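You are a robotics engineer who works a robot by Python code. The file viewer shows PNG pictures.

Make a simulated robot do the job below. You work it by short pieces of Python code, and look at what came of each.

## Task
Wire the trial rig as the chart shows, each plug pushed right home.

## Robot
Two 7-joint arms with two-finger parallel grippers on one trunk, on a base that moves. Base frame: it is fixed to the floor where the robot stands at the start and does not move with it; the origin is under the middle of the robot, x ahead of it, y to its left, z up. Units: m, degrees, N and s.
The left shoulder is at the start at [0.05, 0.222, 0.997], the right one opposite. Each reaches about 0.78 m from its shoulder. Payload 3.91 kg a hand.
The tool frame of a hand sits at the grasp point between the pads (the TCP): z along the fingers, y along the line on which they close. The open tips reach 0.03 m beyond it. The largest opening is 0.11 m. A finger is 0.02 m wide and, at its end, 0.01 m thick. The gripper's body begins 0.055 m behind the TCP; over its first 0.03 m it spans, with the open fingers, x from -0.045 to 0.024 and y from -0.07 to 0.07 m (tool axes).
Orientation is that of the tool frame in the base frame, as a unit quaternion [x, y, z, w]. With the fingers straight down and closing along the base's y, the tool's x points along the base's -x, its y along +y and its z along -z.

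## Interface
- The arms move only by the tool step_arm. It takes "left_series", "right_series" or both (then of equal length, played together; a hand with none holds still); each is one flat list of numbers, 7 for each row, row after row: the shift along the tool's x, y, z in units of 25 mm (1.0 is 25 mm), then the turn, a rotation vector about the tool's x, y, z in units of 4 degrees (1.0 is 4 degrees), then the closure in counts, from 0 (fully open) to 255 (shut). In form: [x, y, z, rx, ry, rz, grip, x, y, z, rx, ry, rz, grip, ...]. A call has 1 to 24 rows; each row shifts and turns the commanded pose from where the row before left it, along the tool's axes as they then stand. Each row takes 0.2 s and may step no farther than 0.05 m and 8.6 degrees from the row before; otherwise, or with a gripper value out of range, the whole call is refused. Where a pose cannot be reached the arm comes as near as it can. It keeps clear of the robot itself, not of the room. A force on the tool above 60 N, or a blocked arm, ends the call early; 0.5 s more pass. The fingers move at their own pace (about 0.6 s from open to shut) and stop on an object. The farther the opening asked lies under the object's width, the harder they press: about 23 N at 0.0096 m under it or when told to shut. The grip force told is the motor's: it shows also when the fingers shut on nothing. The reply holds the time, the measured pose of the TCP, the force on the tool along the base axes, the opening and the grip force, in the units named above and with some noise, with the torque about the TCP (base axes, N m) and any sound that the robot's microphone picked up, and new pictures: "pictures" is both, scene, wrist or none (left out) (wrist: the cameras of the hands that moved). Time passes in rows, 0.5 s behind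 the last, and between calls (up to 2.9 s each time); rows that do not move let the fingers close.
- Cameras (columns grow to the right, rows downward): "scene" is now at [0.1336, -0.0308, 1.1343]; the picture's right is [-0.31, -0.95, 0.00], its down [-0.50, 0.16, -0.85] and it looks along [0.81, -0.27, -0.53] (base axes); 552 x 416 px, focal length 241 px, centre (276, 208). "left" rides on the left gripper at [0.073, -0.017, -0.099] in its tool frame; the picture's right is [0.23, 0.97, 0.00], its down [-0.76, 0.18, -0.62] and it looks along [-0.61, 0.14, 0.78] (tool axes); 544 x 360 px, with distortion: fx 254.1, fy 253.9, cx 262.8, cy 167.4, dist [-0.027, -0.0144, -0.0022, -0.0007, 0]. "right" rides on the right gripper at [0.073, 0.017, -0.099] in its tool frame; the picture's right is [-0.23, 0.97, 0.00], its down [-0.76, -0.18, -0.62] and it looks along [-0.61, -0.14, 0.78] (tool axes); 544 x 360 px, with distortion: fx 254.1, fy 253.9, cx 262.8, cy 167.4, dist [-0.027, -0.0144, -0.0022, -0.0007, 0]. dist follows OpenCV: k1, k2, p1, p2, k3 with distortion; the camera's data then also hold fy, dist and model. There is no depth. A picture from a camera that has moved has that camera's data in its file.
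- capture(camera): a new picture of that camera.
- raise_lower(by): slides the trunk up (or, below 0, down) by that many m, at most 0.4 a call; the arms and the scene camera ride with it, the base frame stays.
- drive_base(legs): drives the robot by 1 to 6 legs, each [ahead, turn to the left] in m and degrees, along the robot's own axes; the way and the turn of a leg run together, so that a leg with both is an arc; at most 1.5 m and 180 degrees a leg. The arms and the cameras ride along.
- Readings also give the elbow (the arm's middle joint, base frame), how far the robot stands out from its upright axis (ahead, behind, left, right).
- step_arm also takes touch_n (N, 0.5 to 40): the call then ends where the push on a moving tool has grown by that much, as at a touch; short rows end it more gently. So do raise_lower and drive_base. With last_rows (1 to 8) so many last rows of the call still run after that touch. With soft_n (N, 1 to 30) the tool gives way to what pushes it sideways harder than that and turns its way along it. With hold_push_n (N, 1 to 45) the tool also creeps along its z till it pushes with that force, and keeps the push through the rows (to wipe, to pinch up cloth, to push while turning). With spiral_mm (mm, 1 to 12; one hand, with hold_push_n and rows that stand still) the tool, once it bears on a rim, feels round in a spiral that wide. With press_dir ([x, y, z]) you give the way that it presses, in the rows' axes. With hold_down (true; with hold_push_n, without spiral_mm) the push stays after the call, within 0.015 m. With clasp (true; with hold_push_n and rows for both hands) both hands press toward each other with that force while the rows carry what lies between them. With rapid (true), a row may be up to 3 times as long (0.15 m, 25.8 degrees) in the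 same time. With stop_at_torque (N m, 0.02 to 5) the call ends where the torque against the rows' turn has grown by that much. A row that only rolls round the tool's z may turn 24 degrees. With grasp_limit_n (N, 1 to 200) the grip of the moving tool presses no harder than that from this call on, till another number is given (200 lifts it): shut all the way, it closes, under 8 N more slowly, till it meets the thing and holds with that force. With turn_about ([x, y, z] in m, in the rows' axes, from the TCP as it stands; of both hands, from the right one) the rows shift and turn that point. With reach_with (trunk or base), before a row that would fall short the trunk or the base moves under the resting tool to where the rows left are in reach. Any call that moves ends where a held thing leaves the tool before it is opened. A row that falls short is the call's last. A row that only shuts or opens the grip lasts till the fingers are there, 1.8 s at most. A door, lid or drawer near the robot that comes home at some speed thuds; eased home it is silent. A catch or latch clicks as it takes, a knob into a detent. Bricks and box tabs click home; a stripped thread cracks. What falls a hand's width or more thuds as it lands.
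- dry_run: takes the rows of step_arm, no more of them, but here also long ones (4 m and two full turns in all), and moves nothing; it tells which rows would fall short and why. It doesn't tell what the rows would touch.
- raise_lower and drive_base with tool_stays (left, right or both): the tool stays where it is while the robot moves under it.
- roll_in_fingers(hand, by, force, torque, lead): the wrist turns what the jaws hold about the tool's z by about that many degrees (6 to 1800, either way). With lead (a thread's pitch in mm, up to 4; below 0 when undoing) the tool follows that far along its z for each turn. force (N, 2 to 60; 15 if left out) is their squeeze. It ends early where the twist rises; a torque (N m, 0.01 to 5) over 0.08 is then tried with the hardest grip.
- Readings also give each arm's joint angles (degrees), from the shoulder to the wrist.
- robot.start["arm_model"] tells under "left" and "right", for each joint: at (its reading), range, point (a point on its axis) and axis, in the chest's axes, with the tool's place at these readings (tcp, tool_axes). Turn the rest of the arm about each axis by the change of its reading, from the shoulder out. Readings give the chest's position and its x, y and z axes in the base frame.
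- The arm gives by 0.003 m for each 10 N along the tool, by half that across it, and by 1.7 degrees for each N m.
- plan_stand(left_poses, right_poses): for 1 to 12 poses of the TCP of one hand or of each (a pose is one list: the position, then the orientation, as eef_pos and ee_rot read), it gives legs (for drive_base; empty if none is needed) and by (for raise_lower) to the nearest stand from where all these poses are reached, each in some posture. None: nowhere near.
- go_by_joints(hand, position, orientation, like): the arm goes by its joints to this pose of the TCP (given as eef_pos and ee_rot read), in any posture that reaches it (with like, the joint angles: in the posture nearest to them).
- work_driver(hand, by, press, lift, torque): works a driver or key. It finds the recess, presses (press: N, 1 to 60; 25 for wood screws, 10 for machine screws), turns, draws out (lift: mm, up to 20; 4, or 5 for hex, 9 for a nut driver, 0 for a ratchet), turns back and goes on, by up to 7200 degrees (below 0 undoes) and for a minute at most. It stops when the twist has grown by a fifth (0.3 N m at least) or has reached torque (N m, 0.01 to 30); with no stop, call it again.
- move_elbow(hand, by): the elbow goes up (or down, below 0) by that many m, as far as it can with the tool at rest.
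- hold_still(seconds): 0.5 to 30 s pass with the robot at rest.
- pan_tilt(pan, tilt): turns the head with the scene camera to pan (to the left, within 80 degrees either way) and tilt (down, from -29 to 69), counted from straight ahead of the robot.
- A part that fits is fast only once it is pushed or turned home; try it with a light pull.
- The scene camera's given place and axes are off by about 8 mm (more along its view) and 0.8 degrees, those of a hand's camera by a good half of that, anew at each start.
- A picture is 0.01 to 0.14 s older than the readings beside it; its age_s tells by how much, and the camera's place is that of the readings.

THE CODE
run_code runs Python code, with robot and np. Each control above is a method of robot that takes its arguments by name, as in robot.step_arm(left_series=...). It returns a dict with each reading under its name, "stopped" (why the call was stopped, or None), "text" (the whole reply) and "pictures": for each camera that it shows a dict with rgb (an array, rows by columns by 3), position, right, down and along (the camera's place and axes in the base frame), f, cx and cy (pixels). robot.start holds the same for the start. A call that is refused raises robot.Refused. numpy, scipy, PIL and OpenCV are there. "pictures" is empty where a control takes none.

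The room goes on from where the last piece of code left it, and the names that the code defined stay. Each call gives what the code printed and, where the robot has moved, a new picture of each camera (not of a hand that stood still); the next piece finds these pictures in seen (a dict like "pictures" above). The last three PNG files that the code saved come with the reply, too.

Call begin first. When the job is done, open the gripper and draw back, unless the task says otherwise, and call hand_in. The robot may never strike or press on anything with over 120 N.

Request:
begin()

```text
The code runs in /workdir/runs/start0.
t: 0.0
left_eef_pos: [0.3993, -0.0597, 1.164]
left_ee_rot: [0.0, 1.0, 0.001, -0.001]
left_wrist_force: [0.1, 0.3, 0.2]
left_moment: [-0.02, 0.01, -0.01]
left_opening: 0.11
left_grasp_force: 0.0
left_joint angles: [142.0, -14.5, -110.4, 32.7, -34.2, 115.2, -129.2]
left_elbow: [0.2309, 0.1312, 1.2171]
right_eef_pos: [0.2833, -0.369, 1.1549]
right_ee_rot: [0.0, 1.0, 0.001, 0.001]
right_wrist_force: [0.3, 0.2, -0.1]
right_moment: [0.0, -0.02, 0.02]
right_opening: 0.11
right_grasp_force: 0.0
right_joint angles: [8.6, 133.6, 23.4, 89.6, -41.4, 115.2, -162.7]
right_elbow: [0.0398, -0.43, 1.2074]
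trunk travel left (down, up): [-0.239, 0.243]
robot x, y, heading: [0.0016, -0.0029, -0.1]
stands out: [0.447, 0.293, 0.293, 0.502]
chest position: [0.0004, -0.0001, 0.997]
chest axes: [[1.0, 0.0, 0.0], [0.0, 1.0, 0.0], [0.0, 0.0, 1.0]]
head pan, tilt: [-18.2, 31.8]
at 0 s; pictures: scene, right, left
```

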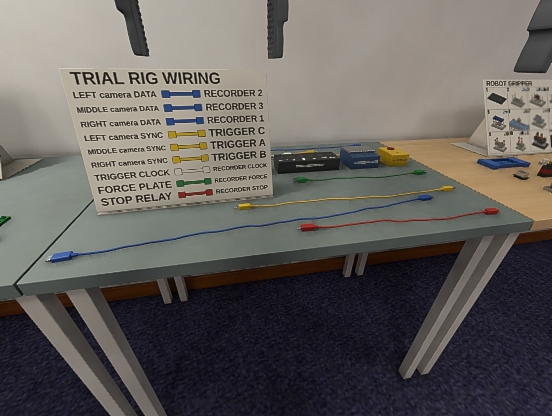

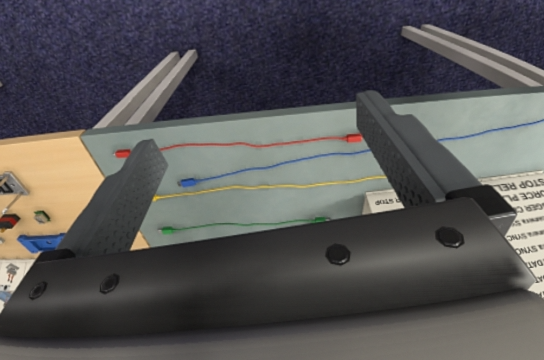

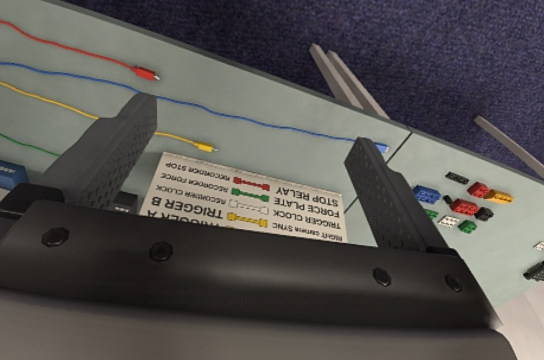

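```python
import json
from PIL import Image
s=robot.start
for k,v in s.items():
    if k!='pictures': print(k, v if k!='text' else '')
for k,p in s['pictures'].items():
    print(k,{a:b for a,b in p.items() if a!='rgb'})
def sv(rgb,name,scale=2,box=None):
    im=Image.fromarray(rgb)
    if box: im=im.crop(box)
    im=im.resize((int(im.width*scale),int(im.height*scale)),Image.BICUBIC)
    im.save(name)
sv(s['pictures']['scene']['rgb'],'a.png',3)
```

```text
stopped None
text 
t 0.0
left_eef_pos [0.3993, -0.0597, 1.164]
left_ee_rot [0.0, 1.0, 0.001, -0.001]
left_wrist_force [0.1, 0.3, 0.2]
left_moment [-0.02, 0.01, -0.01]
left_opening 0.11
left_grasp_force 0.0
left_joint angles [142.0, -14.5, -110.4, 32.7, -34.2, 115.2, -129.2]
left_elbow [0.2309, 0.1312, 1.2171]
right_eef_pos [0.2833, -0.369, 1.1549]
right_ee_rot [0.0, 1.0, 0.001, 0.001]
right_wrist_force [0.3, 0.2, -0.1]
right_moment [0.0, -0.02, 0.02]
right_opening 0.11
right_grasp_force 0.0
right_joint angles [8.6, 133.6, 23.4, 89.6, -41.4, 115.2, -162.7]
right_elbow [0.0398, -0.43, 1.2074]
trunk travel left (down, up) [-0.239, 0.243]
robot x, y, heading [0.0016, -0.0029, -0.1]
stands out [0.447, 0.293, 0.293, 0.502]
chest position [0.0004, -0.0001, 0.997]
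chest axes [[1.0, 0.0, 0.0], [0.0, 1.0, 0.0], [0.0, 0.0, 1.0]]
head pan, tilt [-18.2, 31.8]
arm_model {'left': {'at': [141.98, -14.51, -110.42, 32.72, -34.17, 115.16, -129.18], 'range': [[-66.0, 170.0], [-23.0, 147.0], [-147.0, 147.0], [2.0, 144.0], [-164.0, 164.0], [-115.0, 115.0], [-172.0, 172.0]], 'point': [[0.05, 0.1578, 0.0], [0.05, 0.2222, 0.0], [0.1032, 0.1999, 0.0681], [0.2301, 0.1295, 0.219], [0.287, 0.0775, 0.2732], [0.3991, -0.0599, 0.3565], [0.3991, -0.0599, 0.3015]], 'axis': [[0.0, -1.0, 0.0], [-0.7878, 0.0, 0.6159], [-0.5963, 0.2506, -0.7627], [0.7921, 0.3378, -0.5083], [-0.5721, 0.7012, -0.4255], [0.7748, 0.6321, -0.0001], [-0.0002, 0.0003, 1.0]], 'slides': [False, False, False, False, False, False, False], 'tcp': [0.3991, -0.0599, 0.1665], 'tool_axes': [[-1.0, -0.0005, -0.0002], [-0.0005, 1.0, -0.0003], [0.0002, -0.0003, -1.0]]}, 'right': {'at': [8.58, 133.62, 23.37, 89.63, -41.36, 115.16, -162.75], 'range': [[-66.0, 170.0], [-23.0, 147.0], [-147.0, 147.0], [2.0, 144.0], [-164.0, 164.0], [-115.0, 115.0], [-172.0, 172.0]], 'point': [[0.05, -0.1578, 0.0], [0.05, -0.2222, 0.0], [0.0408, -0.2869, 0.0609], [0.0367, -0.4322, 0.2114], [0.1141, -0.4219, 0.2642], [0.2834, -0.3692, 0.3475], [0.2834, -0.3692, 0.2925]], 'axis': [[0.0, -1.0, 0.0], [-0.9888, 0.0, -0.1492], [-0.103, -0.7239, 0.6822], [-0.4914, 0.6333, 0.5978], [0.8641, 0.2691, 0.4253], [-0.2972, 0.9548, -0.0002], [0.0002, -0.0002, -1.0]], 'slides': [False, False, False, False, False, False, False], 'tcp': [0.2834, -0.3692, 0.1575], 'tool_axes': [[-1.0, -0.0006, -0.0002], [-0.0006, 1.0, -0.0002], [0.0002, -0.0002, -1.0]]}}
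scene {'position': array([ 0.1336, -0.0308,  1.1343]), 'right': array([-0.3122, -0.95  ,  0.    ]), 'down': array([-0.5005,  0.1645, -0.85  ]), 'along': array([ 0.8075, -0.2654, -0.5268]), 'f': 241.2, 'cx': 276.0, 'cy': 208.0, 'age_s': 0.025}
right {'position': array([ 0.2098, -0.3515,  1.2536]), 'right': array([ 0.2275,  0.9738, -0.0017]), 'down': array([ 0.7613, -0.1767,  0.6238]), 'along': array([ 0.6071, -0.1433, -0.7816]), 'f': 254.1, 'cx': 262.8, 'cy': 167.4, 'fy': 253.9, 'dist': array([-0.027 , -0.0144, -0.0022, -0.0007,  0.    ]), 'model': 'radial', 'age_s': 0.035}
left {'position': array([ 0.3274, -0.0767,  1.2627]), 'right': array([-2.269e-01,  9.739e-01,  1.000e-04]), 'down': array([0.7614, 0.1773, 0.6236]), 'along': array([ 0.6073,  0.1415, -0.7818]), 'f': 254.1, 'cx': 262.8, 'cy': 167.4, 'fy': 253.9, 'dist': array([-0.027 , -0.0144, -0.0022, -0.0007,  0.    ]), 'model': 'radial', 'age_s': 0.018}
at 0 s; pictures: a.png
```

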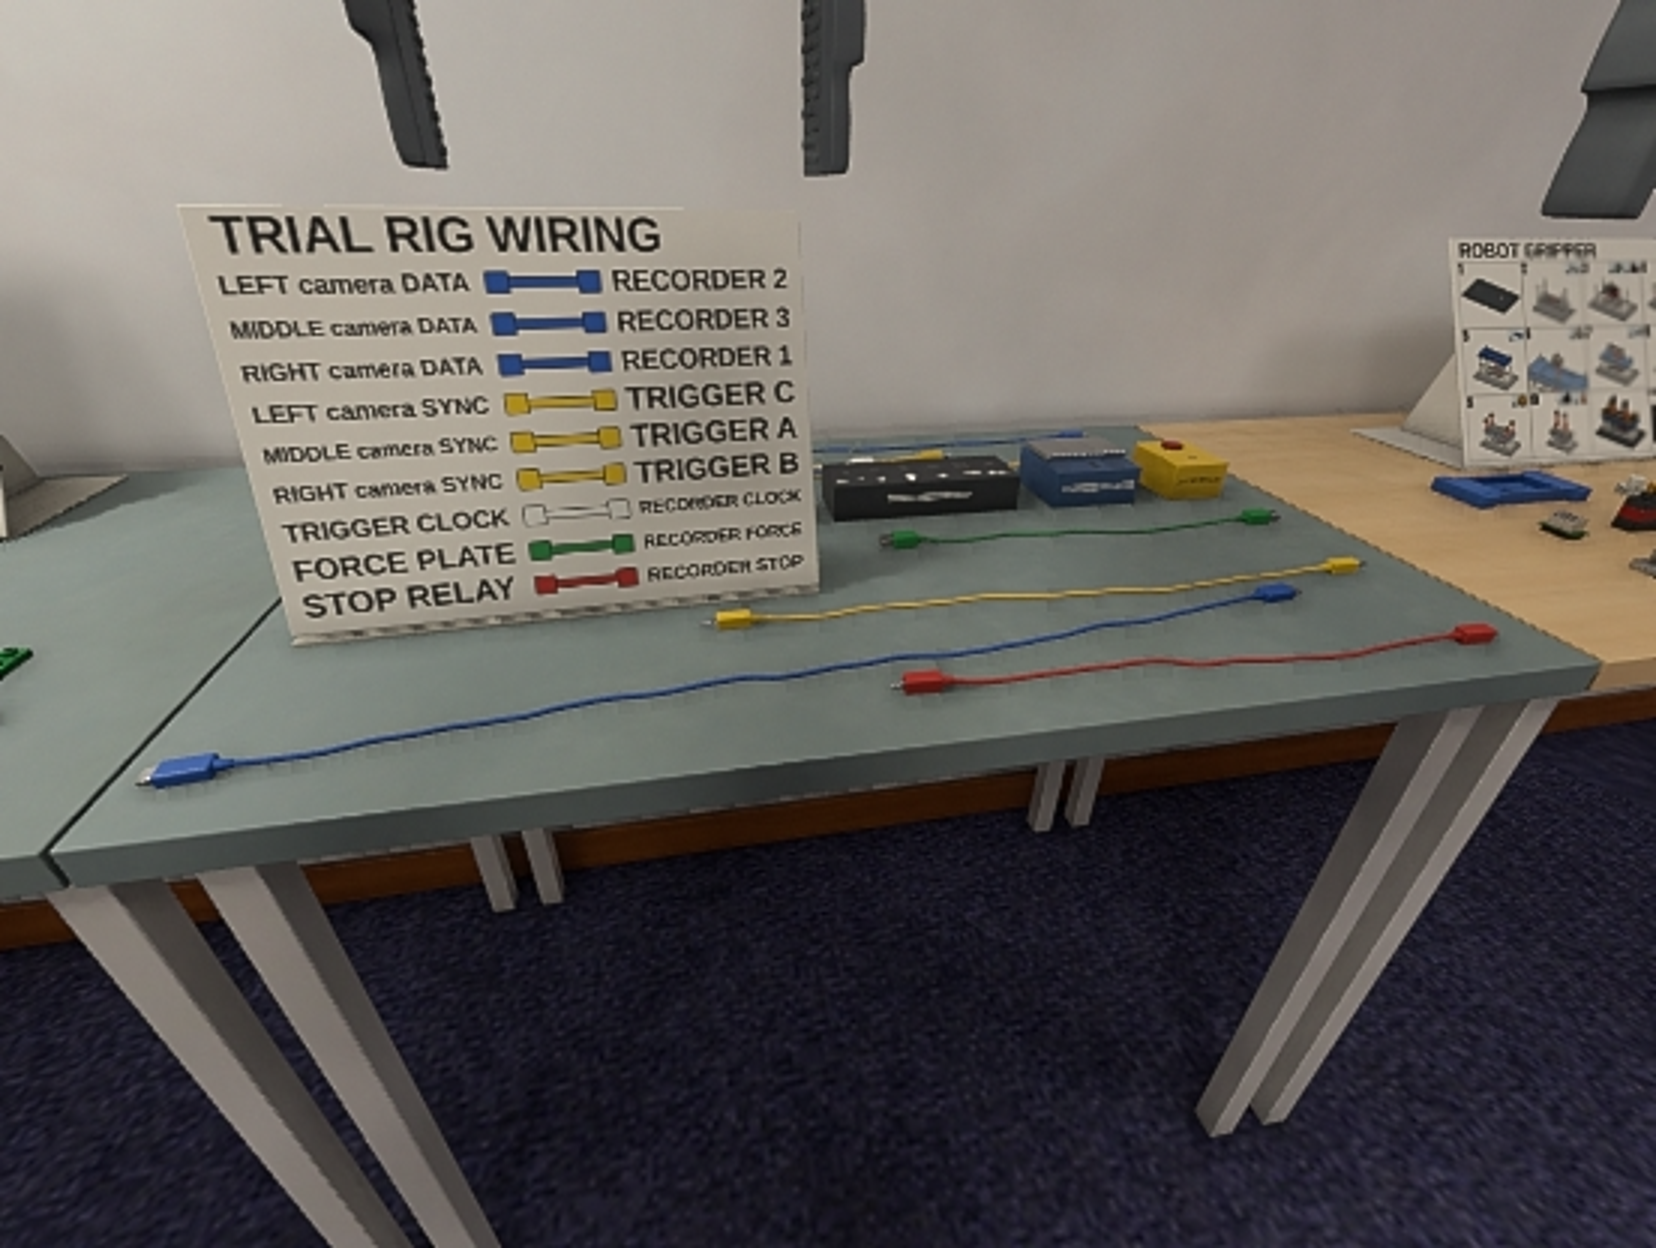

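```python
import cv2
from scipy.spatial.transform import Rotation as R
def ray(p,u,v):
    fx=p['f']; fy=p.get('fy',fx)
    if 'dist' in p:
        K=np.array([[fx,0,p['cx']],[0,fy,p['cy']],[0,0,1.]])
        x,y=cv2.undistortPoints(np.array([[[u,v]]],float),K,np.array(p['dist'],float))[0,0]
    else:
        x,y=(u-p['cx'])/fx,(v-p['cy'])/fy
    d=x*np.array(p['right'])+y*np.array(p['down'])+np.array(p['along'])
    return np.array(p['position'],float),d/np.linalg.norm(d)
def onz(p,u,v,z):
    o,d=ray(p,u,v); return o+d*(z-o[2])/d[2]
def proj(p,P):
    P=np.atleast_2d(np.array(P,float))-np.array(p['position'])
    c=np.stack([P@p['right'],P@p['down'],P@p['along']],1)
    fx=p['f']; fy=p.get('fy',fx)
    K=np.array([[fx,0,p['cx']],[0,fy,p['cy']],[0,0,1.]])
    uv,_=cv2.projectPoints(c,np.zeros(3),np.zeros(3),K,np.array(p.get('dist',np.zeros(5)),float))
    return uv[:,0]
def tri(obs):
    A=np.zeros((3,3));b=np.zeros(3)
    rs=[ray(*o) for o in obs]
    for o,d in rs:
        M=np.eye(3)-np.outer(d,d);A+=M;b+=M@o
    X=np.linalg.solve(A,b)
    return X,[float(np.linalg.norm(np.cross(X-o,d))) for o,d in rs]
np.set_printoptions(precision=4,suppress=True)
P0=s['pictures']
print(onz(P0['scene'],405,377,0), onz(P0['scene'],166,303,0),onz(P0['scene'],346,277,0))
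# red plug left
print(tri([(P0['scene'],308,227),(P0['right'],352,138),(P0['left'],145,73)]))
print(tri([(P0['scene'],491,211),(P0['right'],123,153)]))
r=robot.raise_lower(by=0.24)
print(r['text'])
r=robot.pan_tilt(pan=-22,tilt=40)
sv(r['pictures']['scene']['rgb'],'a.png',3)
P1=r['pictures']['scene']
```

```text
[ 0.4265 -0.696   0.    ] [1.1246 0.2755 0.    ] [ 0.9788 -0.7586  0.    ]
(array([ 0.5165, -0.2379,  0.8187]), [0.006784043741999464, 0.0018722593144263541, 0.005365680444447976])
(array([ 0.4587, -0.7286,  0.7963]), [0.0033706998505958195, 0.003370699850595852])
t: 3.3
left_eef_pos: [0.3999, -0.0602, 1.4031]
left_ee_rot: [0.0, 1.0, 0.001, -0.002]
left_wrist_force: [0.6, 0.7, -0.6]
left_moment: [0.04, -0.01, -0.03]
left_opening: 0.11
left_grasp_force: 0.0
left_joint angles: [141.7, -14.9, -110.1, 31.8, -34.6, 115.6, -129.3]
left_elbow: [0.2301, 0.1299, 1.4537]
right_eef_pos: [0.2839, -0.3695, 1.394]
right_ee_rot: [0.0, 1.0, 0.001, 0.001]
right_wrist_force: [-0.3, -0.3, -0.4]
right_moment: [0.04, 0.0, 0.01]
right_opening: 0.11
right_grasp_force: 0.1
right_joint angles: [8.6, 133.7, 23.4, 89.4, -41.3, 115.3, -162.9]
right_elbow: [0.0368, -0.4333, 1.4486]
trunk travel left (down, up): [-0.479, 0.003]
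robot x, y, heading: [0.0016, -0.0029, -0.1]
stands out: [0.448, 0.293, 0.293, 0.502]
chest position: [0.001, 0.0004, 1.2366]
chest axes: [[1.0, 0.0, -0.0001], [0.0, 1.0, 0.0002], [0.0001, -0.0002, 1.0]]
head pan, tilt: [-18.2, 31.8]
at 4 s; pictures: scene, right, left, a.png
```

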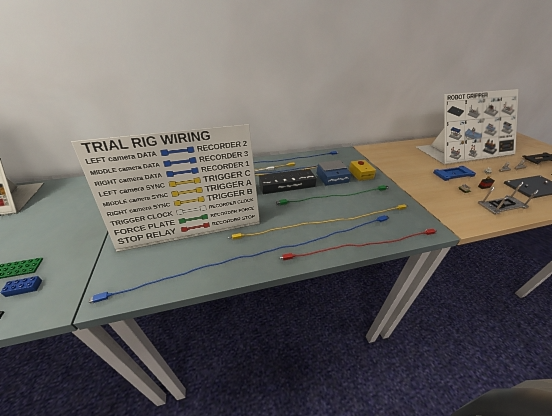

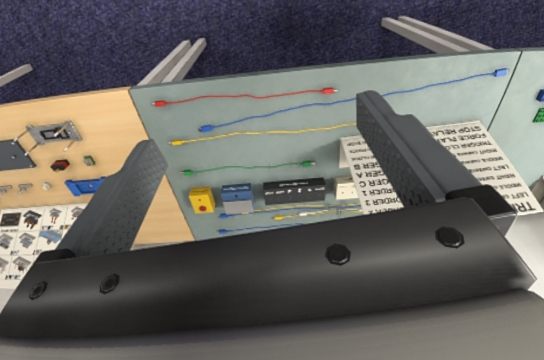

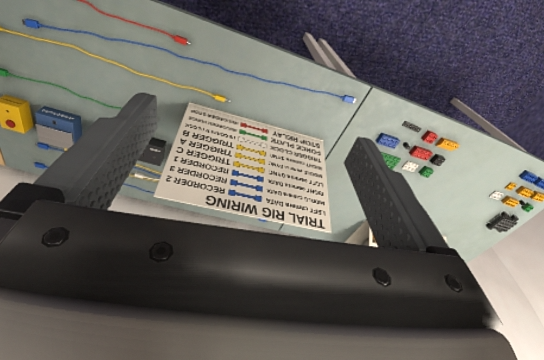

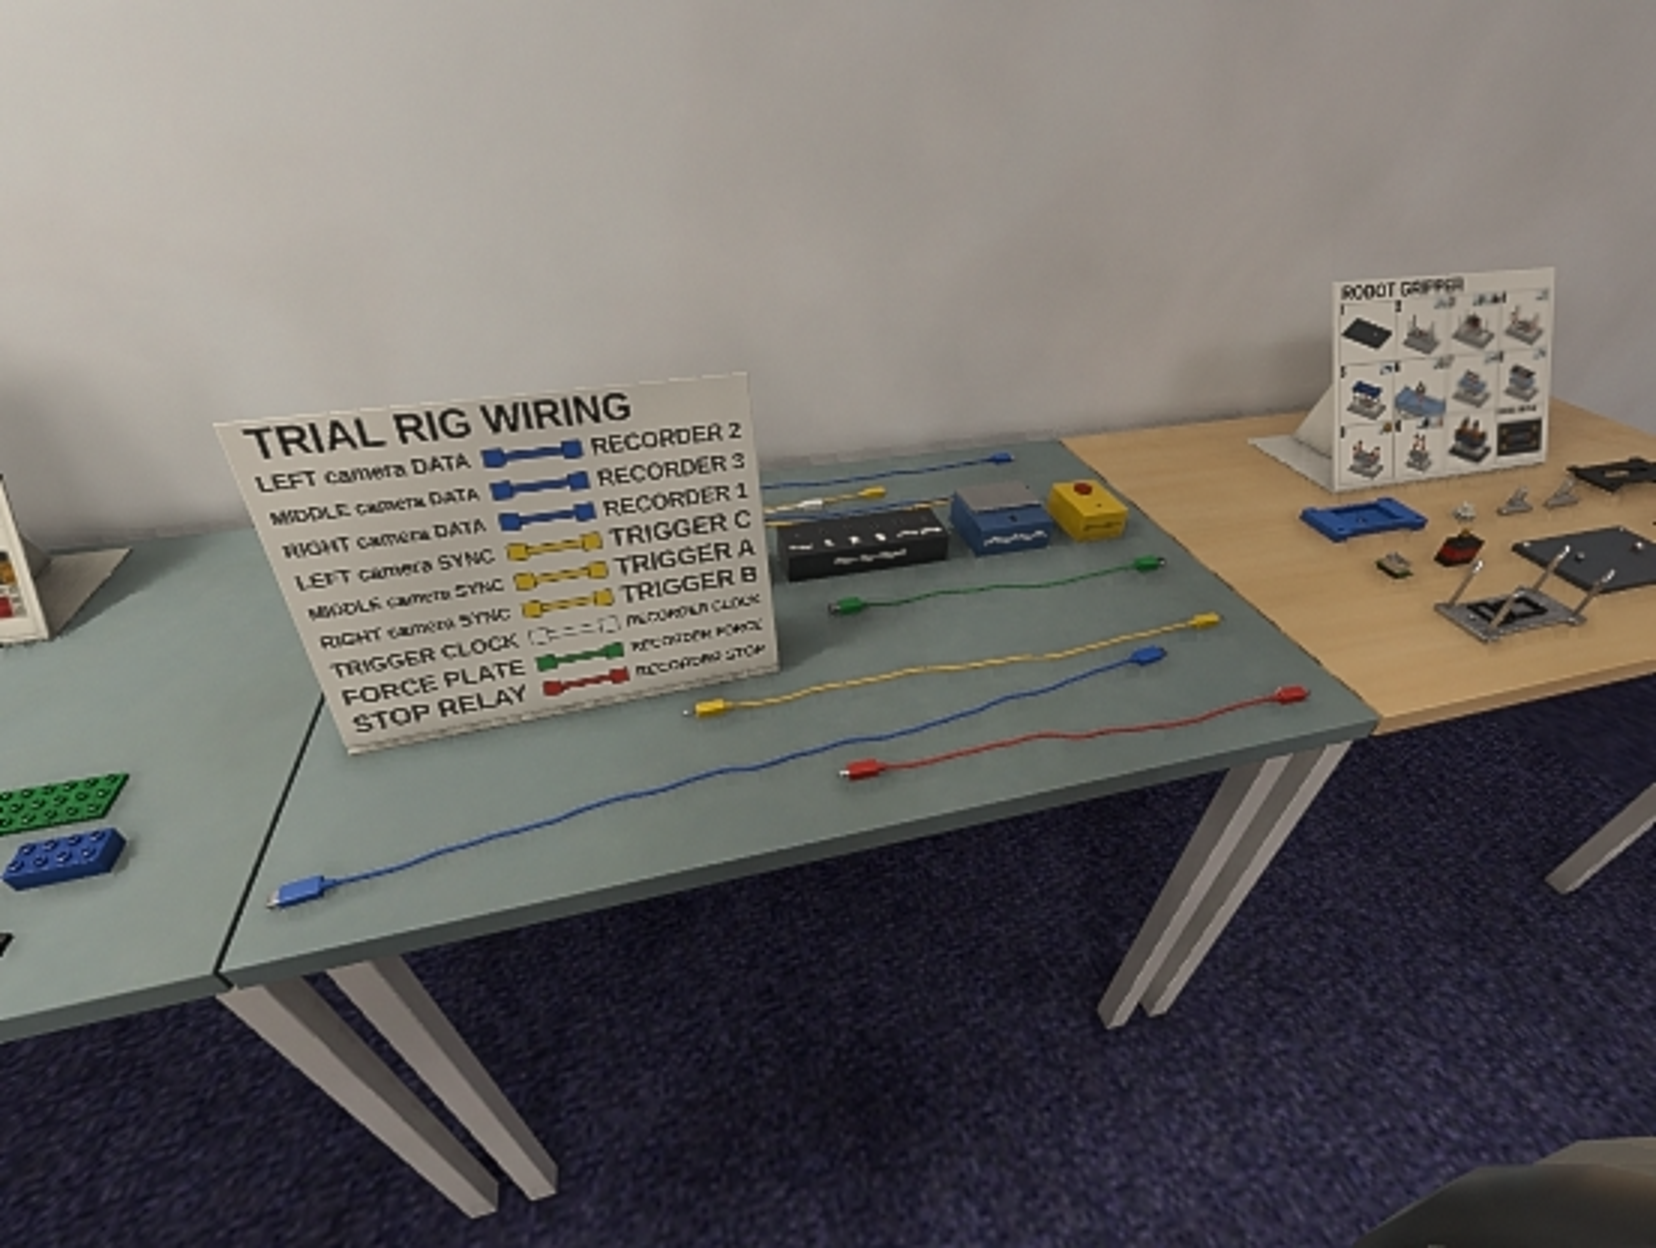

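```python
S=dict(seen)
print(tri([(S['scene'],287,256.5),(S['right'],328,91),(S['left'],181,40),(P0['scene'],308,227),(P0['right'],352,138),(P0['left'],145,73)]))
print(tri([(S['scene'],100,297),(S['right'],500,72),(S['left'],348,99),(P0['scene'],62,257)]))
print(tri([(S['scene'],431,231.5),(S['right'],160,104),(P0['scene'],491,211),(P0['right'],123,153)]))
for n,uv in dict(FL=(73,324),FR=(459,238),BR=(353,146),chartBL=(116,251),chartBR=(260,222),recFL=(263,193),recFR=(316,185),stopFR=(375,178),farblue=(333,153)).items():
    print(n,onz(S['scene'],*uv,0.805))
print('chart TL',tri([(S['scene'],71.5,141),(P0['scene'],59,68),(S['left'],331,233)]))
print('chart TR',tri([(S['scene'],249,124),(P0['scene'],267,70),(S['left'],155,192)]))
```

```text
(array([ 0.5151, -0.2366,  0.8181]), [0.011248105195439947, 0.002038716982854319, 0.007425178797948401, 0.0065007000893965135, 0.0024577242205535035, 0.006321308261822924])
(array([0.5571, 0.2286, 0.8304]), [0.00924858338177739, 0.006976706333417986, 0.006933178077176244, 0.004580213387172107])
(array([ 0.4532, -0.7184,  0.7983]), [0.008204432310313092, 0.0019206226582042863, 0.005333930962705607, 0.007057529345504299])
FL [0.5305 0.2994 0.805 ]
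FR [ 0.3908 -0.7552  0.805 ]
BR [ 1.0503 -0.8344  0.805 ]
chartBL [0.7316 0.2295 0.805 ]
chartBR [ 0.6907 -0.2046  0.805 ]
recFL [ 0.8404 -0.2685  0.805 ]
recFR [ 0.8116 -0.4847  0.805 ]
stopFR [ 0.7645 -0.7394  0.805 ]
farblue [ 1.0227 -0.6973  0.805 ]
chart TL (array([0.7875, 0.2037, 1.1189]), [0.0023520530435461916, 0.0005609570901436468, 0.0018268237658490291])
chart TR (array([ 0.7483, -0.2116,  1.1129]), [0.00451535918817997, 0.0012822515573118452, 0.004834239668398638])
at 4 s; pictures: none, as the robot has not moved
```

```python
ST={}
def upd(r):
    for k,v in r.items():
        if k not in('pictures',): ST[k]=v
    return r
upd(r)
GRIP={'left':0,'right':0}
def pose(h):
    return np.array(ST[h+'_eef_pos'],float),R.from_quat(ST[h+'_ee_rot'])
def mkrows(p0,R0,wps,grip,step=0.04,ang=7.0,minrows=1):
    rows=[]
    for p1,R1 in wps:
        p1=np.array(p1,float)
        rv=(R0.inv()*R1).as_rotvec()
        n=max(minrows,int(np.ceil(np.linalg.norm(p1-p0)/step-1e-9)),int(np.ceil(np.degrees(np.linalg.norm(rv))/ang-1e-9)))
        for i in range(n):
            Ri=R0*R.from_rotvec(rv*i/n)
            d=Ri.inv().apply((p1-p0)/n)/0.025
            rows.append(list(d)+list(np.degrees(rv)/n/4)+[grip])
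        p0,R0=p1,R1
    return rows
def flat(rows): return [float(x) for r_ in rows for x in r_]
def ori(z,x):
    z=np.array(z,float);z/=np.linalg.norm(z);x=np.array(x,float);x-=z*(x@z);x/=np.linalg.norm(x)
    return R.from_matrix(np.stack([x,np.cross(z,x),z],1))
def brief(h):
    print(h,'t',ST['t'],'pos',np.array(ST[h+'_eef_pos']),'q',ST[h+'_ee_rot'],'F',ST[h+'_wrist_force'],'M',ST[h+'_moment'],'open',ST[h+'_opening'],'gf',ST[h+'_grasp_force'],'J',ST[h+'_joint angles'],'elb',ST[h+'_elbow'],'stopped',ST['stopped'])
def dry(h,wps):
    p0,R0=pose(h)
    rows=mkrows(p0,R0,wps,GRIP[h],step=0.1,ang=20)
    return robot.dry_run(**{h+'_series':flat(rows)})['text']
Rd=ori([0,0,-1],[-1,0,0])
print(dry('right',[([0.6,-0.45,1.25],Rd)]))
print(dry('right',[([0.6,-0.45,1.25],ori([-0.3,0,-1],[-1,0,0]))]))
print(dry('left',[([0.65,0.1,1.3],Rd)]))
print(robot.plan_stand(right_poses=[[0.9,-0.7,0.85,0,1,0,0],[0.9,-0.1,0.85,0,1,0,0]])['text'])
print([m for m in dir(robot) if not m.startswith('_')])
```

```text
right hand would fall short: row 3, 4 (row 3: joint 6, 7 at its end (1 is at the shoulder); short by 0.044 m and 0.0 degrees; no clear posture reaches the last pose from here; it does with the base 0.1 m ahead and 0.0 to the left; it does with the tool turned by [0.0, -30.0, 0.0] degrees about the base axes; with reach_with the robot looks for a place from which the rows are in reach)
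right hand would fall short: row 2, 3, 4 (row 2: joint 6, 7 at its end (1 is at the shoulder); short by 0.018 m and 1.0 degrees; no clear posture reaches the last pose from here; it does with the base 0.2 m ahead and 0.0 to the left; with reach_with the robot looks for a place from which the rows are in reach)
left hand would fall short: row 2, 3, 4 (row 2: joint 3, 6 at its end (1 is at the shoulder); short by 0.05 m and 0.0 degrees; no clear posture reaches the last pose from here; it does with the base 0.2 m ahead and 0.0 to the left; with reach_with the robot looks for a place from which the rows are in reach)
legs: [[0.0, -21.8], [0.4039, 0.0], [0.0, 51.8]]
by: -0.3
['Refused', 'start']
at 4 s; pictures: scene
```

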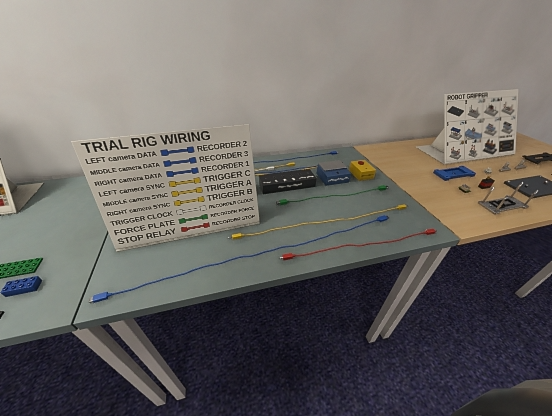

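```python
from scipy.optimize import least_squares
AM=robot.start['arm_model']
def fk_chest(h,q,full=False):
    m=AM[h];Rm=np.eye(3);t=np.zeros(3);pts=[]
    for i in range(7):
        a=np.array(m['axis'][i]);a=a/np.linalg.norm(a);p=np.array(m['point'][i])
        pts.append(Rm@p+t)
        th=np.radians(q[i]-m['at'][i])
        K=np.array([[0,-a[2],a[1]],[a[2],0,-a[0]],[-a[1],a[0],0]])
        Ri=np.eye(3)+np.sin(th)*K+(1-np.cos(th))*K@K
        t=Rm@(p-Ri@p)+t;Rm=Rm@Ri
    tcp=Rm@np.array(m['tcp'])+t
    Rt=Rm@np.array(m['tool_axes']).T
    return (tcp,Rt,pts) if full else (tcp,Rt)
def chest():
    return np.array(ST['chest position']),np.array(ST['chest axes']).T
def ik(h,p,Rt,q0=None,ch=None,margin=4,w=0.0005):
    cp,cR=ch if ch is not None else chest()
    pc=cR.T@(np.array(p)-cp);Rc=cR.T@Rt.as_matrix()
    rng=np.array(AM[h]['range']);lo=rng[:,0]+margin;hi=rng[:,1]-margin
    mid=(lo+hi)/2
    if q0 is None:q0=mid
    q0=np.clip(q0,lo+1e-3,hi-1e-3)
    def f(q):
        t,Rm=fk_chest(h,q)
        return np.r_[(t-pc),0.2*R.from_matrix(Rm@Rc.T).as_rotvec(),w*(q-q0)/57.3]
    s_=least_squares(f,q0,bounds=(lo,hi),x_scale=57.3,max_nfev=60)
    e=f(s_.x)
    return s_.x,np.linalg.norm(e[:3]),np.degrees(np.linalg.norm(e[3:6])/0.2)
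for h in('left','right'):
    t,Rm=fk_chest(h,ST[h+'_joint angles']);print(t+chest()[0],ST[h+'_eef_pos'])
    print(fk_chest(h,np.zeros(7),True))
r=upd(robot.pan_tilt(pan=0,tilt=69))
sv(r['pictures']['scene']['rgb'],'a.png',2)
print(r['pictures']['scene']['position'])
```

```text
[ 0.4003 -0.0596  1.4047] [0.3989, -0.0605, 1.4039]
(array([ 0.0501,  0.2223, -0.7756]), array([[-1.    ,  0.    , -0.    ],
       [ 0.    ,  1.    , -0.0001],
       [ 0.    , -0.0001, -1.    ]]), [array([0.05  , 0.1578, 0.    ]), array([0.05  , 0.2222, 0.    ]), array([ 0.05  ,  0.2223, -0.0892]), array([ 0.0701,  0.2222, -0.2976]), array([ 0.0501,  0.2223, -0.3897]), array([ 0.0501,  0.2223, -0.5856]), array([ 0.0501,  0.2222, -0.6406])])
[ 0.2844 -0.3688  1.3955] [0.2835, -0.3701, 1.3943]
(array([ 0.0501, -0.2222, -0.7756]), array([[-1.    ,  0.0003,  0.0001],
       [ 0.0003,  1.    , -0.    ],
       [-0.0001, -0.    , -1.    ]]), [array([ 0.05  , -0.1578,  0.    ]), array([ 0.05  , -0.2222,  0.    ]), array([ 0.05  , -0.2222, -0.0893]), array([ 0.07  , -0.2221, -0.2976]), array([ 0.05  , -0.2222, -0.3897]), array([ 0.0501, -0.2222, -0.5856]), array([ 0.0501, -0.2222, -0.6406])])
[0.0998 0.0001 1.32  ]
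at 6 s; pictures: scene, a.png
```

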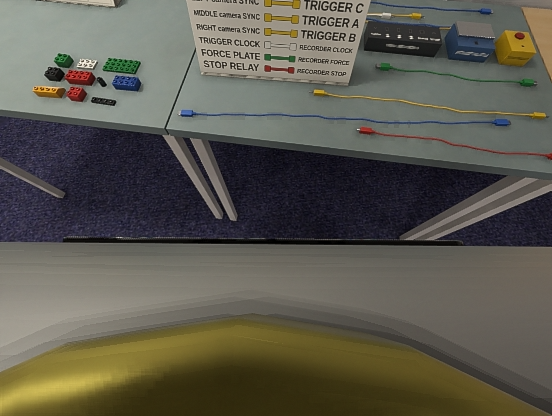

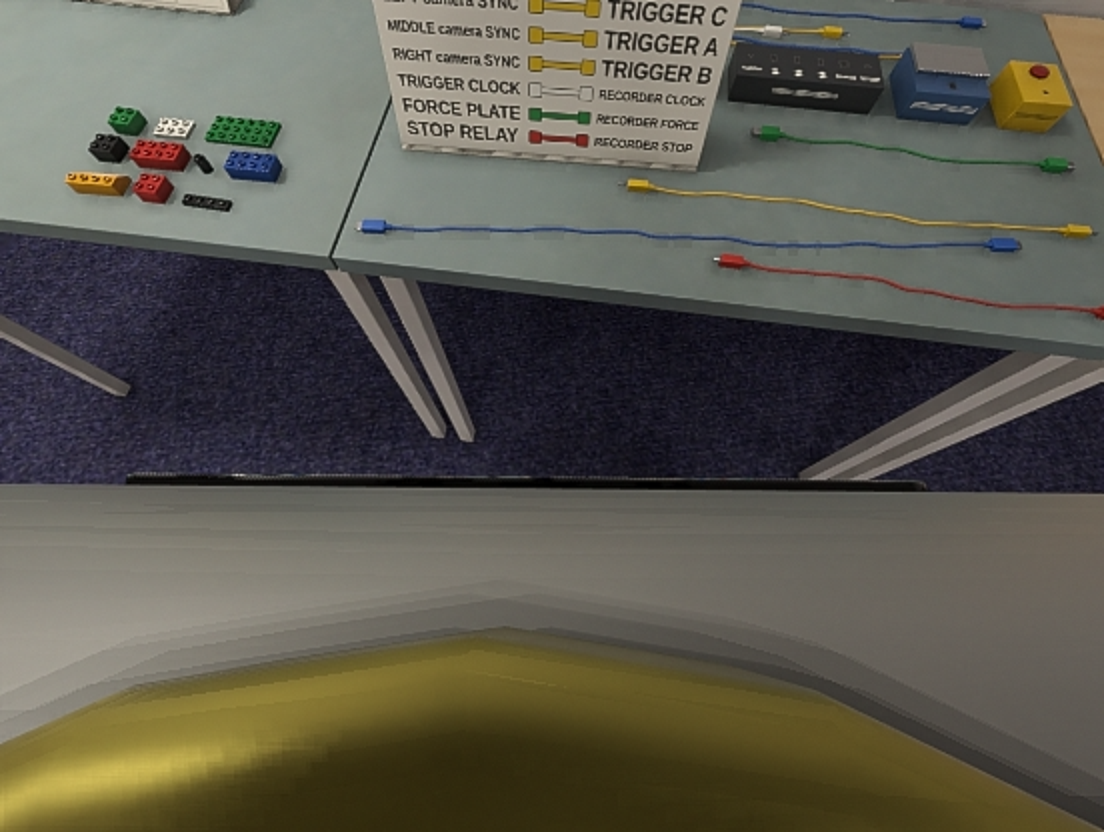

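```python
Rn=ori([0.7,0,-0.7],[1,0,0])
for h,p in (('right',[0.50,-0.40,1.25]),('left',[0.50,0.25,1.25])):
    q,e,a=ik(h,p,Rn,q0=[20,30,0,80,0,0,0]);print(h,q,e,a)
    try:
        r=upd(robot.go_by_joints(hand=h,position=p,orientation=list(Rn.as_quat()),like=list(q)));brief(h)
    except robot.Refused as ex: print(ex)
r=upd(robot.pan_tilt(pan=-20,tilt=42))
```

```text
right [ -3.9574 130.849    2.1077 104.3692 -65.9975  35.0107  21.5915] 5.1258420853200504e-05 0.010249131300887991
right t 9.8 pos [ 0.5002 -0.4006  1.2496] q [0.924, -0.003, 0.382, 0.0] F [0.0, -0.2, -0.4] M [0.01, 0.03, 0.0] open 0.11 gf 0.0 J [-4.4, 131.1, 2.0, 104.3, -65.9, 34.6, 22.0] elb [0.0812, -0.4472, 1.4298] stopped None
left [  78.0257   51.7439  -43.9256  114.9693 -120.273    99.2566   46.9289] 2.2033926374207994e-06 0.0015481255383295344
left t 13.8 pos [0.4994 0.25   1.2502] q [0.924, 0.0, 0.384, 0.0] F [0.0, 0.7, -0.5] M [0.01, 0.01, 0.01] open 0.11 gf 0.1 J [91.4, 57.5, -61.2, 114.8, -113.9, 90.5, 51.3] elb [0.2238, 0.4647, 1.2515] stopped None
at 15 s; pictures: scene, right, left
```

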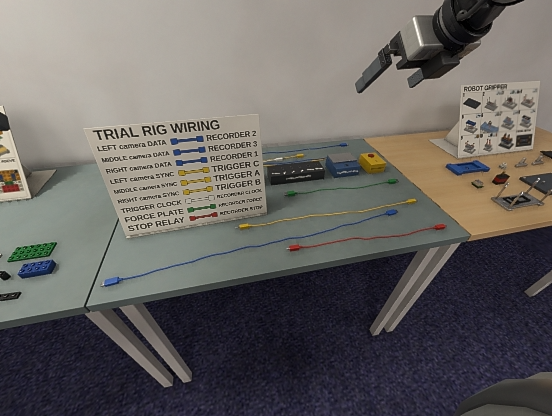

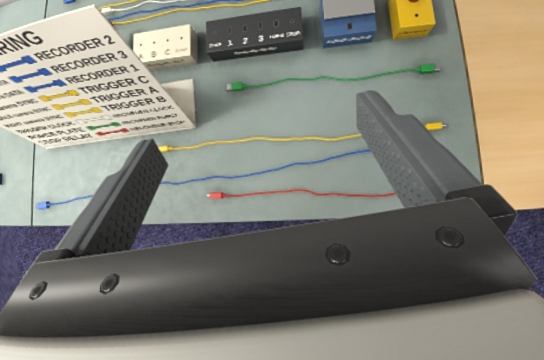

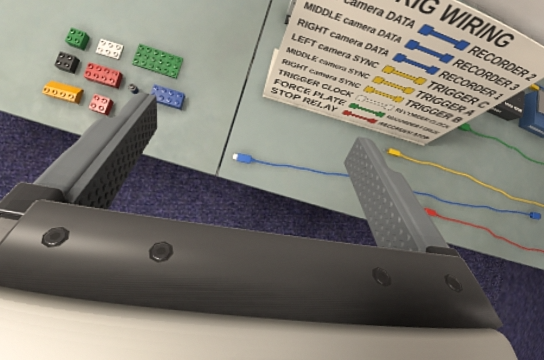

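```python
def mv(h,wps,grip=None,step=0.04,ang=7.0,minrows=1,tail=0,quiet=False,**kw):
    if grip is not None: GRIP[h]=grip
    p0,R0=pose(h)
    rows=mkrows(p0,R0,wps,GRIP[h],step,ang,minrows)+[[0]*6+[GRIP[h]]]*tail
    r=None
    for i in range(0,len(rows),24):
        r=upd(robot.step_arm(**{h+'_series':flat(rows[i:i+24])},**kw))
        if r['stopped']: break
    if not quiet: brief(h)
    return r
Rv=ori([0.8,0,-0.6],[1,0,0])
print(dry('right',[([0.72,-0.35,1.2],Rv)]))
print(dry('left',[([0.74,0.15,1.32],Rv)]))
```

```text
every row is in reach
every row is in reach
at 15 s; pictures: scene
```

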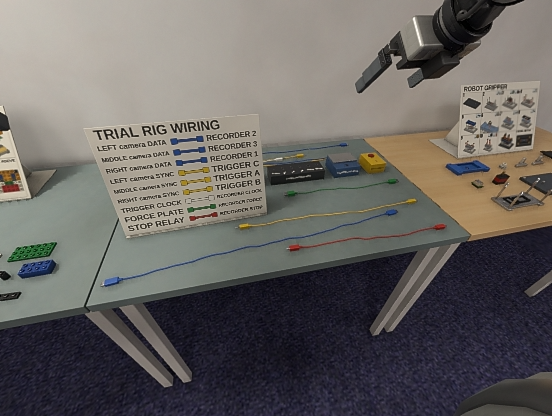

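```python
mv('right',[([0.74,-0.35,1.2],Rv)])
mv('left',[([0.78,0.15,1.3],Rv)])
a=robot.capture(camera='right')['pictures']['right'];b=robot.capture(camera='left')['pictures']['left']
sv(a['rgb'],'a.png',3);sv(b['rgb'],'b.png',3)
V1r,V1l=a,b
```

```text
right t 17.2 pos [ 0.7308 -0.3506  1.2018] q [0.895, 0.001, 0.445, -0.002] F [0.8, 0.4, -0.2] M [-0.01, 0.02, 0.03] open 0.11 gf 0.0 J [-66.1, 146.7, 50.9, 49.1, -69.1, 32.9, 13.5] elb [0.2894, -0.3707, 1.3311] stopped None
left t 19.5 pos [0.7571 0.1614 1.2976] q [0.897, 0.0, 0.443, 0.002] F [0.4, 0.6, 0.2] M [0.02, 0.0, 0.0] open 0.11 gf 0.1 J [105.6, -2.4, -62.9, 8.2, -123.5, 57.3, 11.4] elb [0.3347, 0.1916, 1.3253] stopped None
at 20 s; pictures: scene, right, left, a.png, b.png
```

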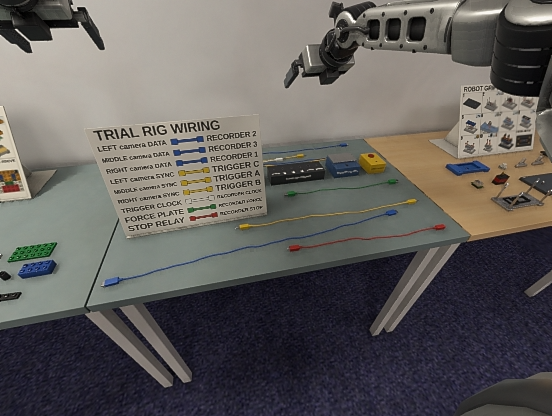

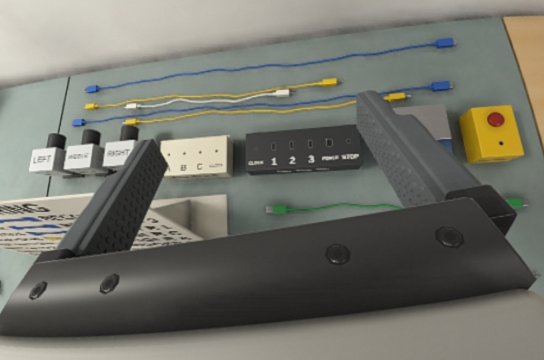

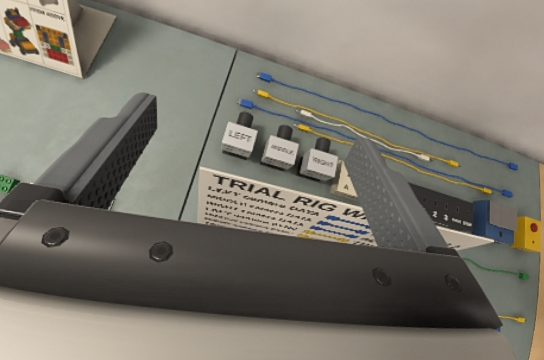

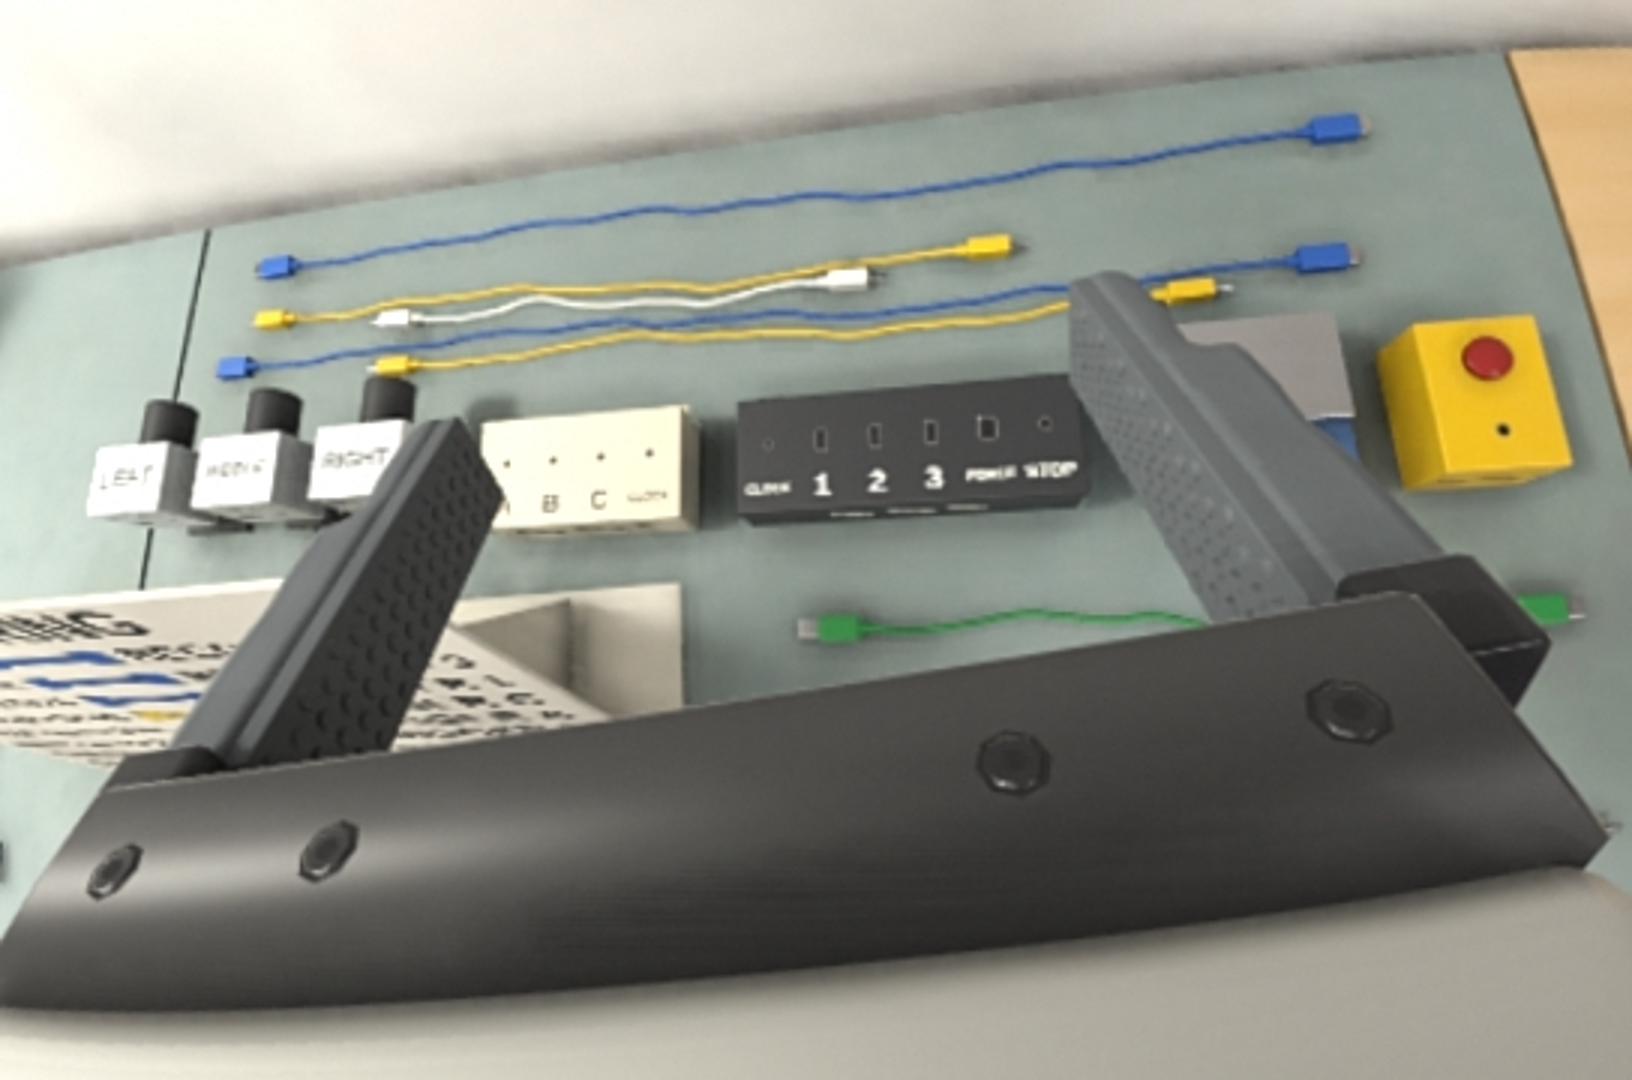

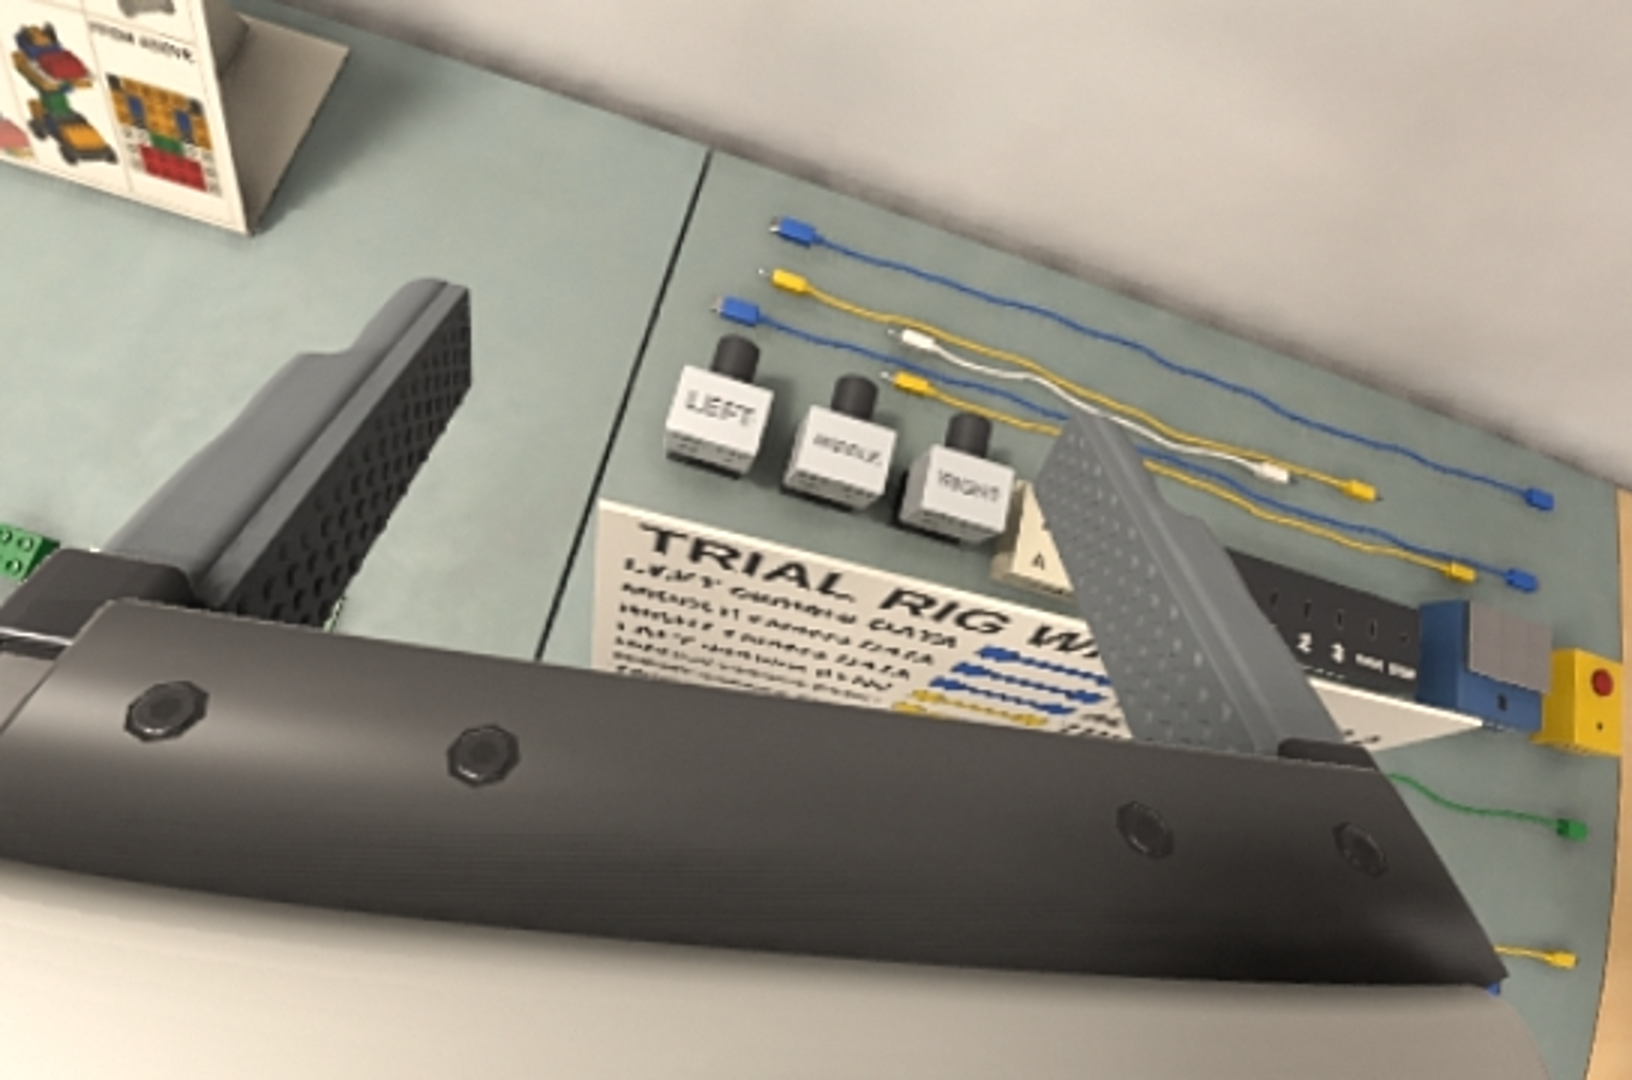

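```python
mv('left',[([0.5,0.25,1.3],Rn)])
mv('right',[([0.5,-0.4,1.25],Rn)])
# right camera looks back toward the body
Rb=ori([0,0.35,-1],[0.75,-0.65,0])
print(dry('right',[([0.42,-0.38,1.1],Rb)]))
q,e,a=ik('right',[0.42,-0.38,1.1],Rb,q0=ST['right_joint angles']);print(q,e,a)
```

```text
left t 22.1 pos [0.4996 0.2463 1.2971] q [0.923, 0.002, 0.385, -0.002] F [0.2, -0.2, -0.3] M [0.03, 0.02, 0.04] open 0.11 gf 0.1 J [97.9, 53.4, -59.9, 109.7, -110.7, 95.9, 49.6] elb [0.2366, 0.4502, 1.2717] stopped None
right t 23.9 pos [ 0.4942 -0.4011  1.2536] q [0.923, 0.001, 0.385, 0.002] F [0.3, -0.8, 0.2] M [0.01, 0.0, 0.03] open 0.11 gf 0.0 J [-15.5, 108.3, 31.6, 105.3, -89.2, 58.5, 28.8] elb [0.0929, -0.4985, 1.3337] stopped None
every row is in reach
[-35.8516 114.0529  26.8429  93.0272 -51.4432  74.2938  48.3183] 1.7748303285297465e-06 0.0006057469431580663
at 24 s; pictures: scene, right, left
```

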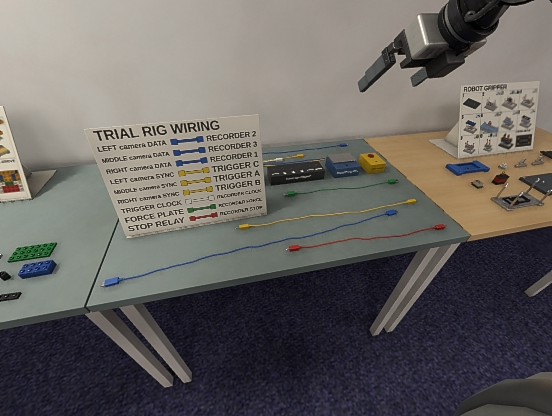

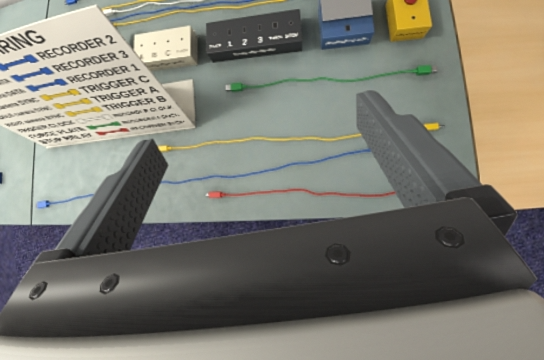

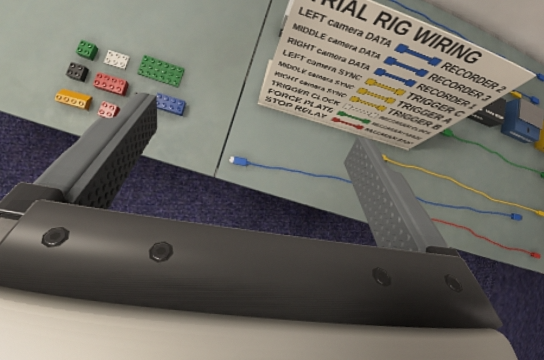

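```python
upd(robot.hold_still(seconds=0.5));brief('right');brief('left')
Rb=ori([-0.1,0.35,-1],[0.75,-0.65,0])
mv('right',[([0.42,-0.38,1.1],Rb)])
upd(robot.hold_still(seconds=0.5));brief('right');print(Rb.as_quat())
a=robot.capture(camera='right')['pictures']['right'];sv(a['rgb'],'a.png',2)
```

```text
right t 24.4 pos [ 0.494  -0.4011  1.253 ] q [0.923, 0.0, 0.384, 0.002] F [1.1, 0.6, -0.1] M [-0.01, 0.04, 0.0] open 0.11 gf 0.0 J [-15.5, 108.4, 31.6, 105.1, -89.0, 58.6, 28.6] elb [0.0929, -0.4985, 1.3337] stopped None
left t 24.4 pos [0.4996 0.2465 1.2975] q [0.923, 0.001, 0.385, -0.001] F [0.2, -0.2, 0.3] M [-0.01, 0.04, 0.01] open 0.11 gf 0.1 J [97.7, 53.4, -59.9, 109.8, -110.8, 95.8, 49.6] elb [0.2386, 0.4487, 1.2716] stopped None
right t 27.0 pos [ 0.4245 -0.38    1.0978] q [0.928, -0.331, -0.102, -0.138] F [-0.6, 0.3, 0.2] M [0.02, 0.02, 0.03] open 0.11 gf 0.1 J [-41.1, 118.7, 28.7, 87.4, -47.2, 78.5, 46.2] elb [0.1636, -0.4799, 1.3383] stopped None
right t 27.5 pos [ 0.4247 -0.3801  1.0978] q [0.927, -0.333, -0.101, -0.138] F [0.2, -0.4, 0.7] M [0.01, 0.03, 0.0] open 0.11 gf 0.0 J [-41.1, 118.7, 28.7, 87.4, -47.3, 78.5, 46.2] elb [0.1636, -0.4799, 1.3383] stopped None
[ 0.9276 -0.3309 -0.101  -0.1412]
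at 27 s; pictures: scene, right, a.png
```

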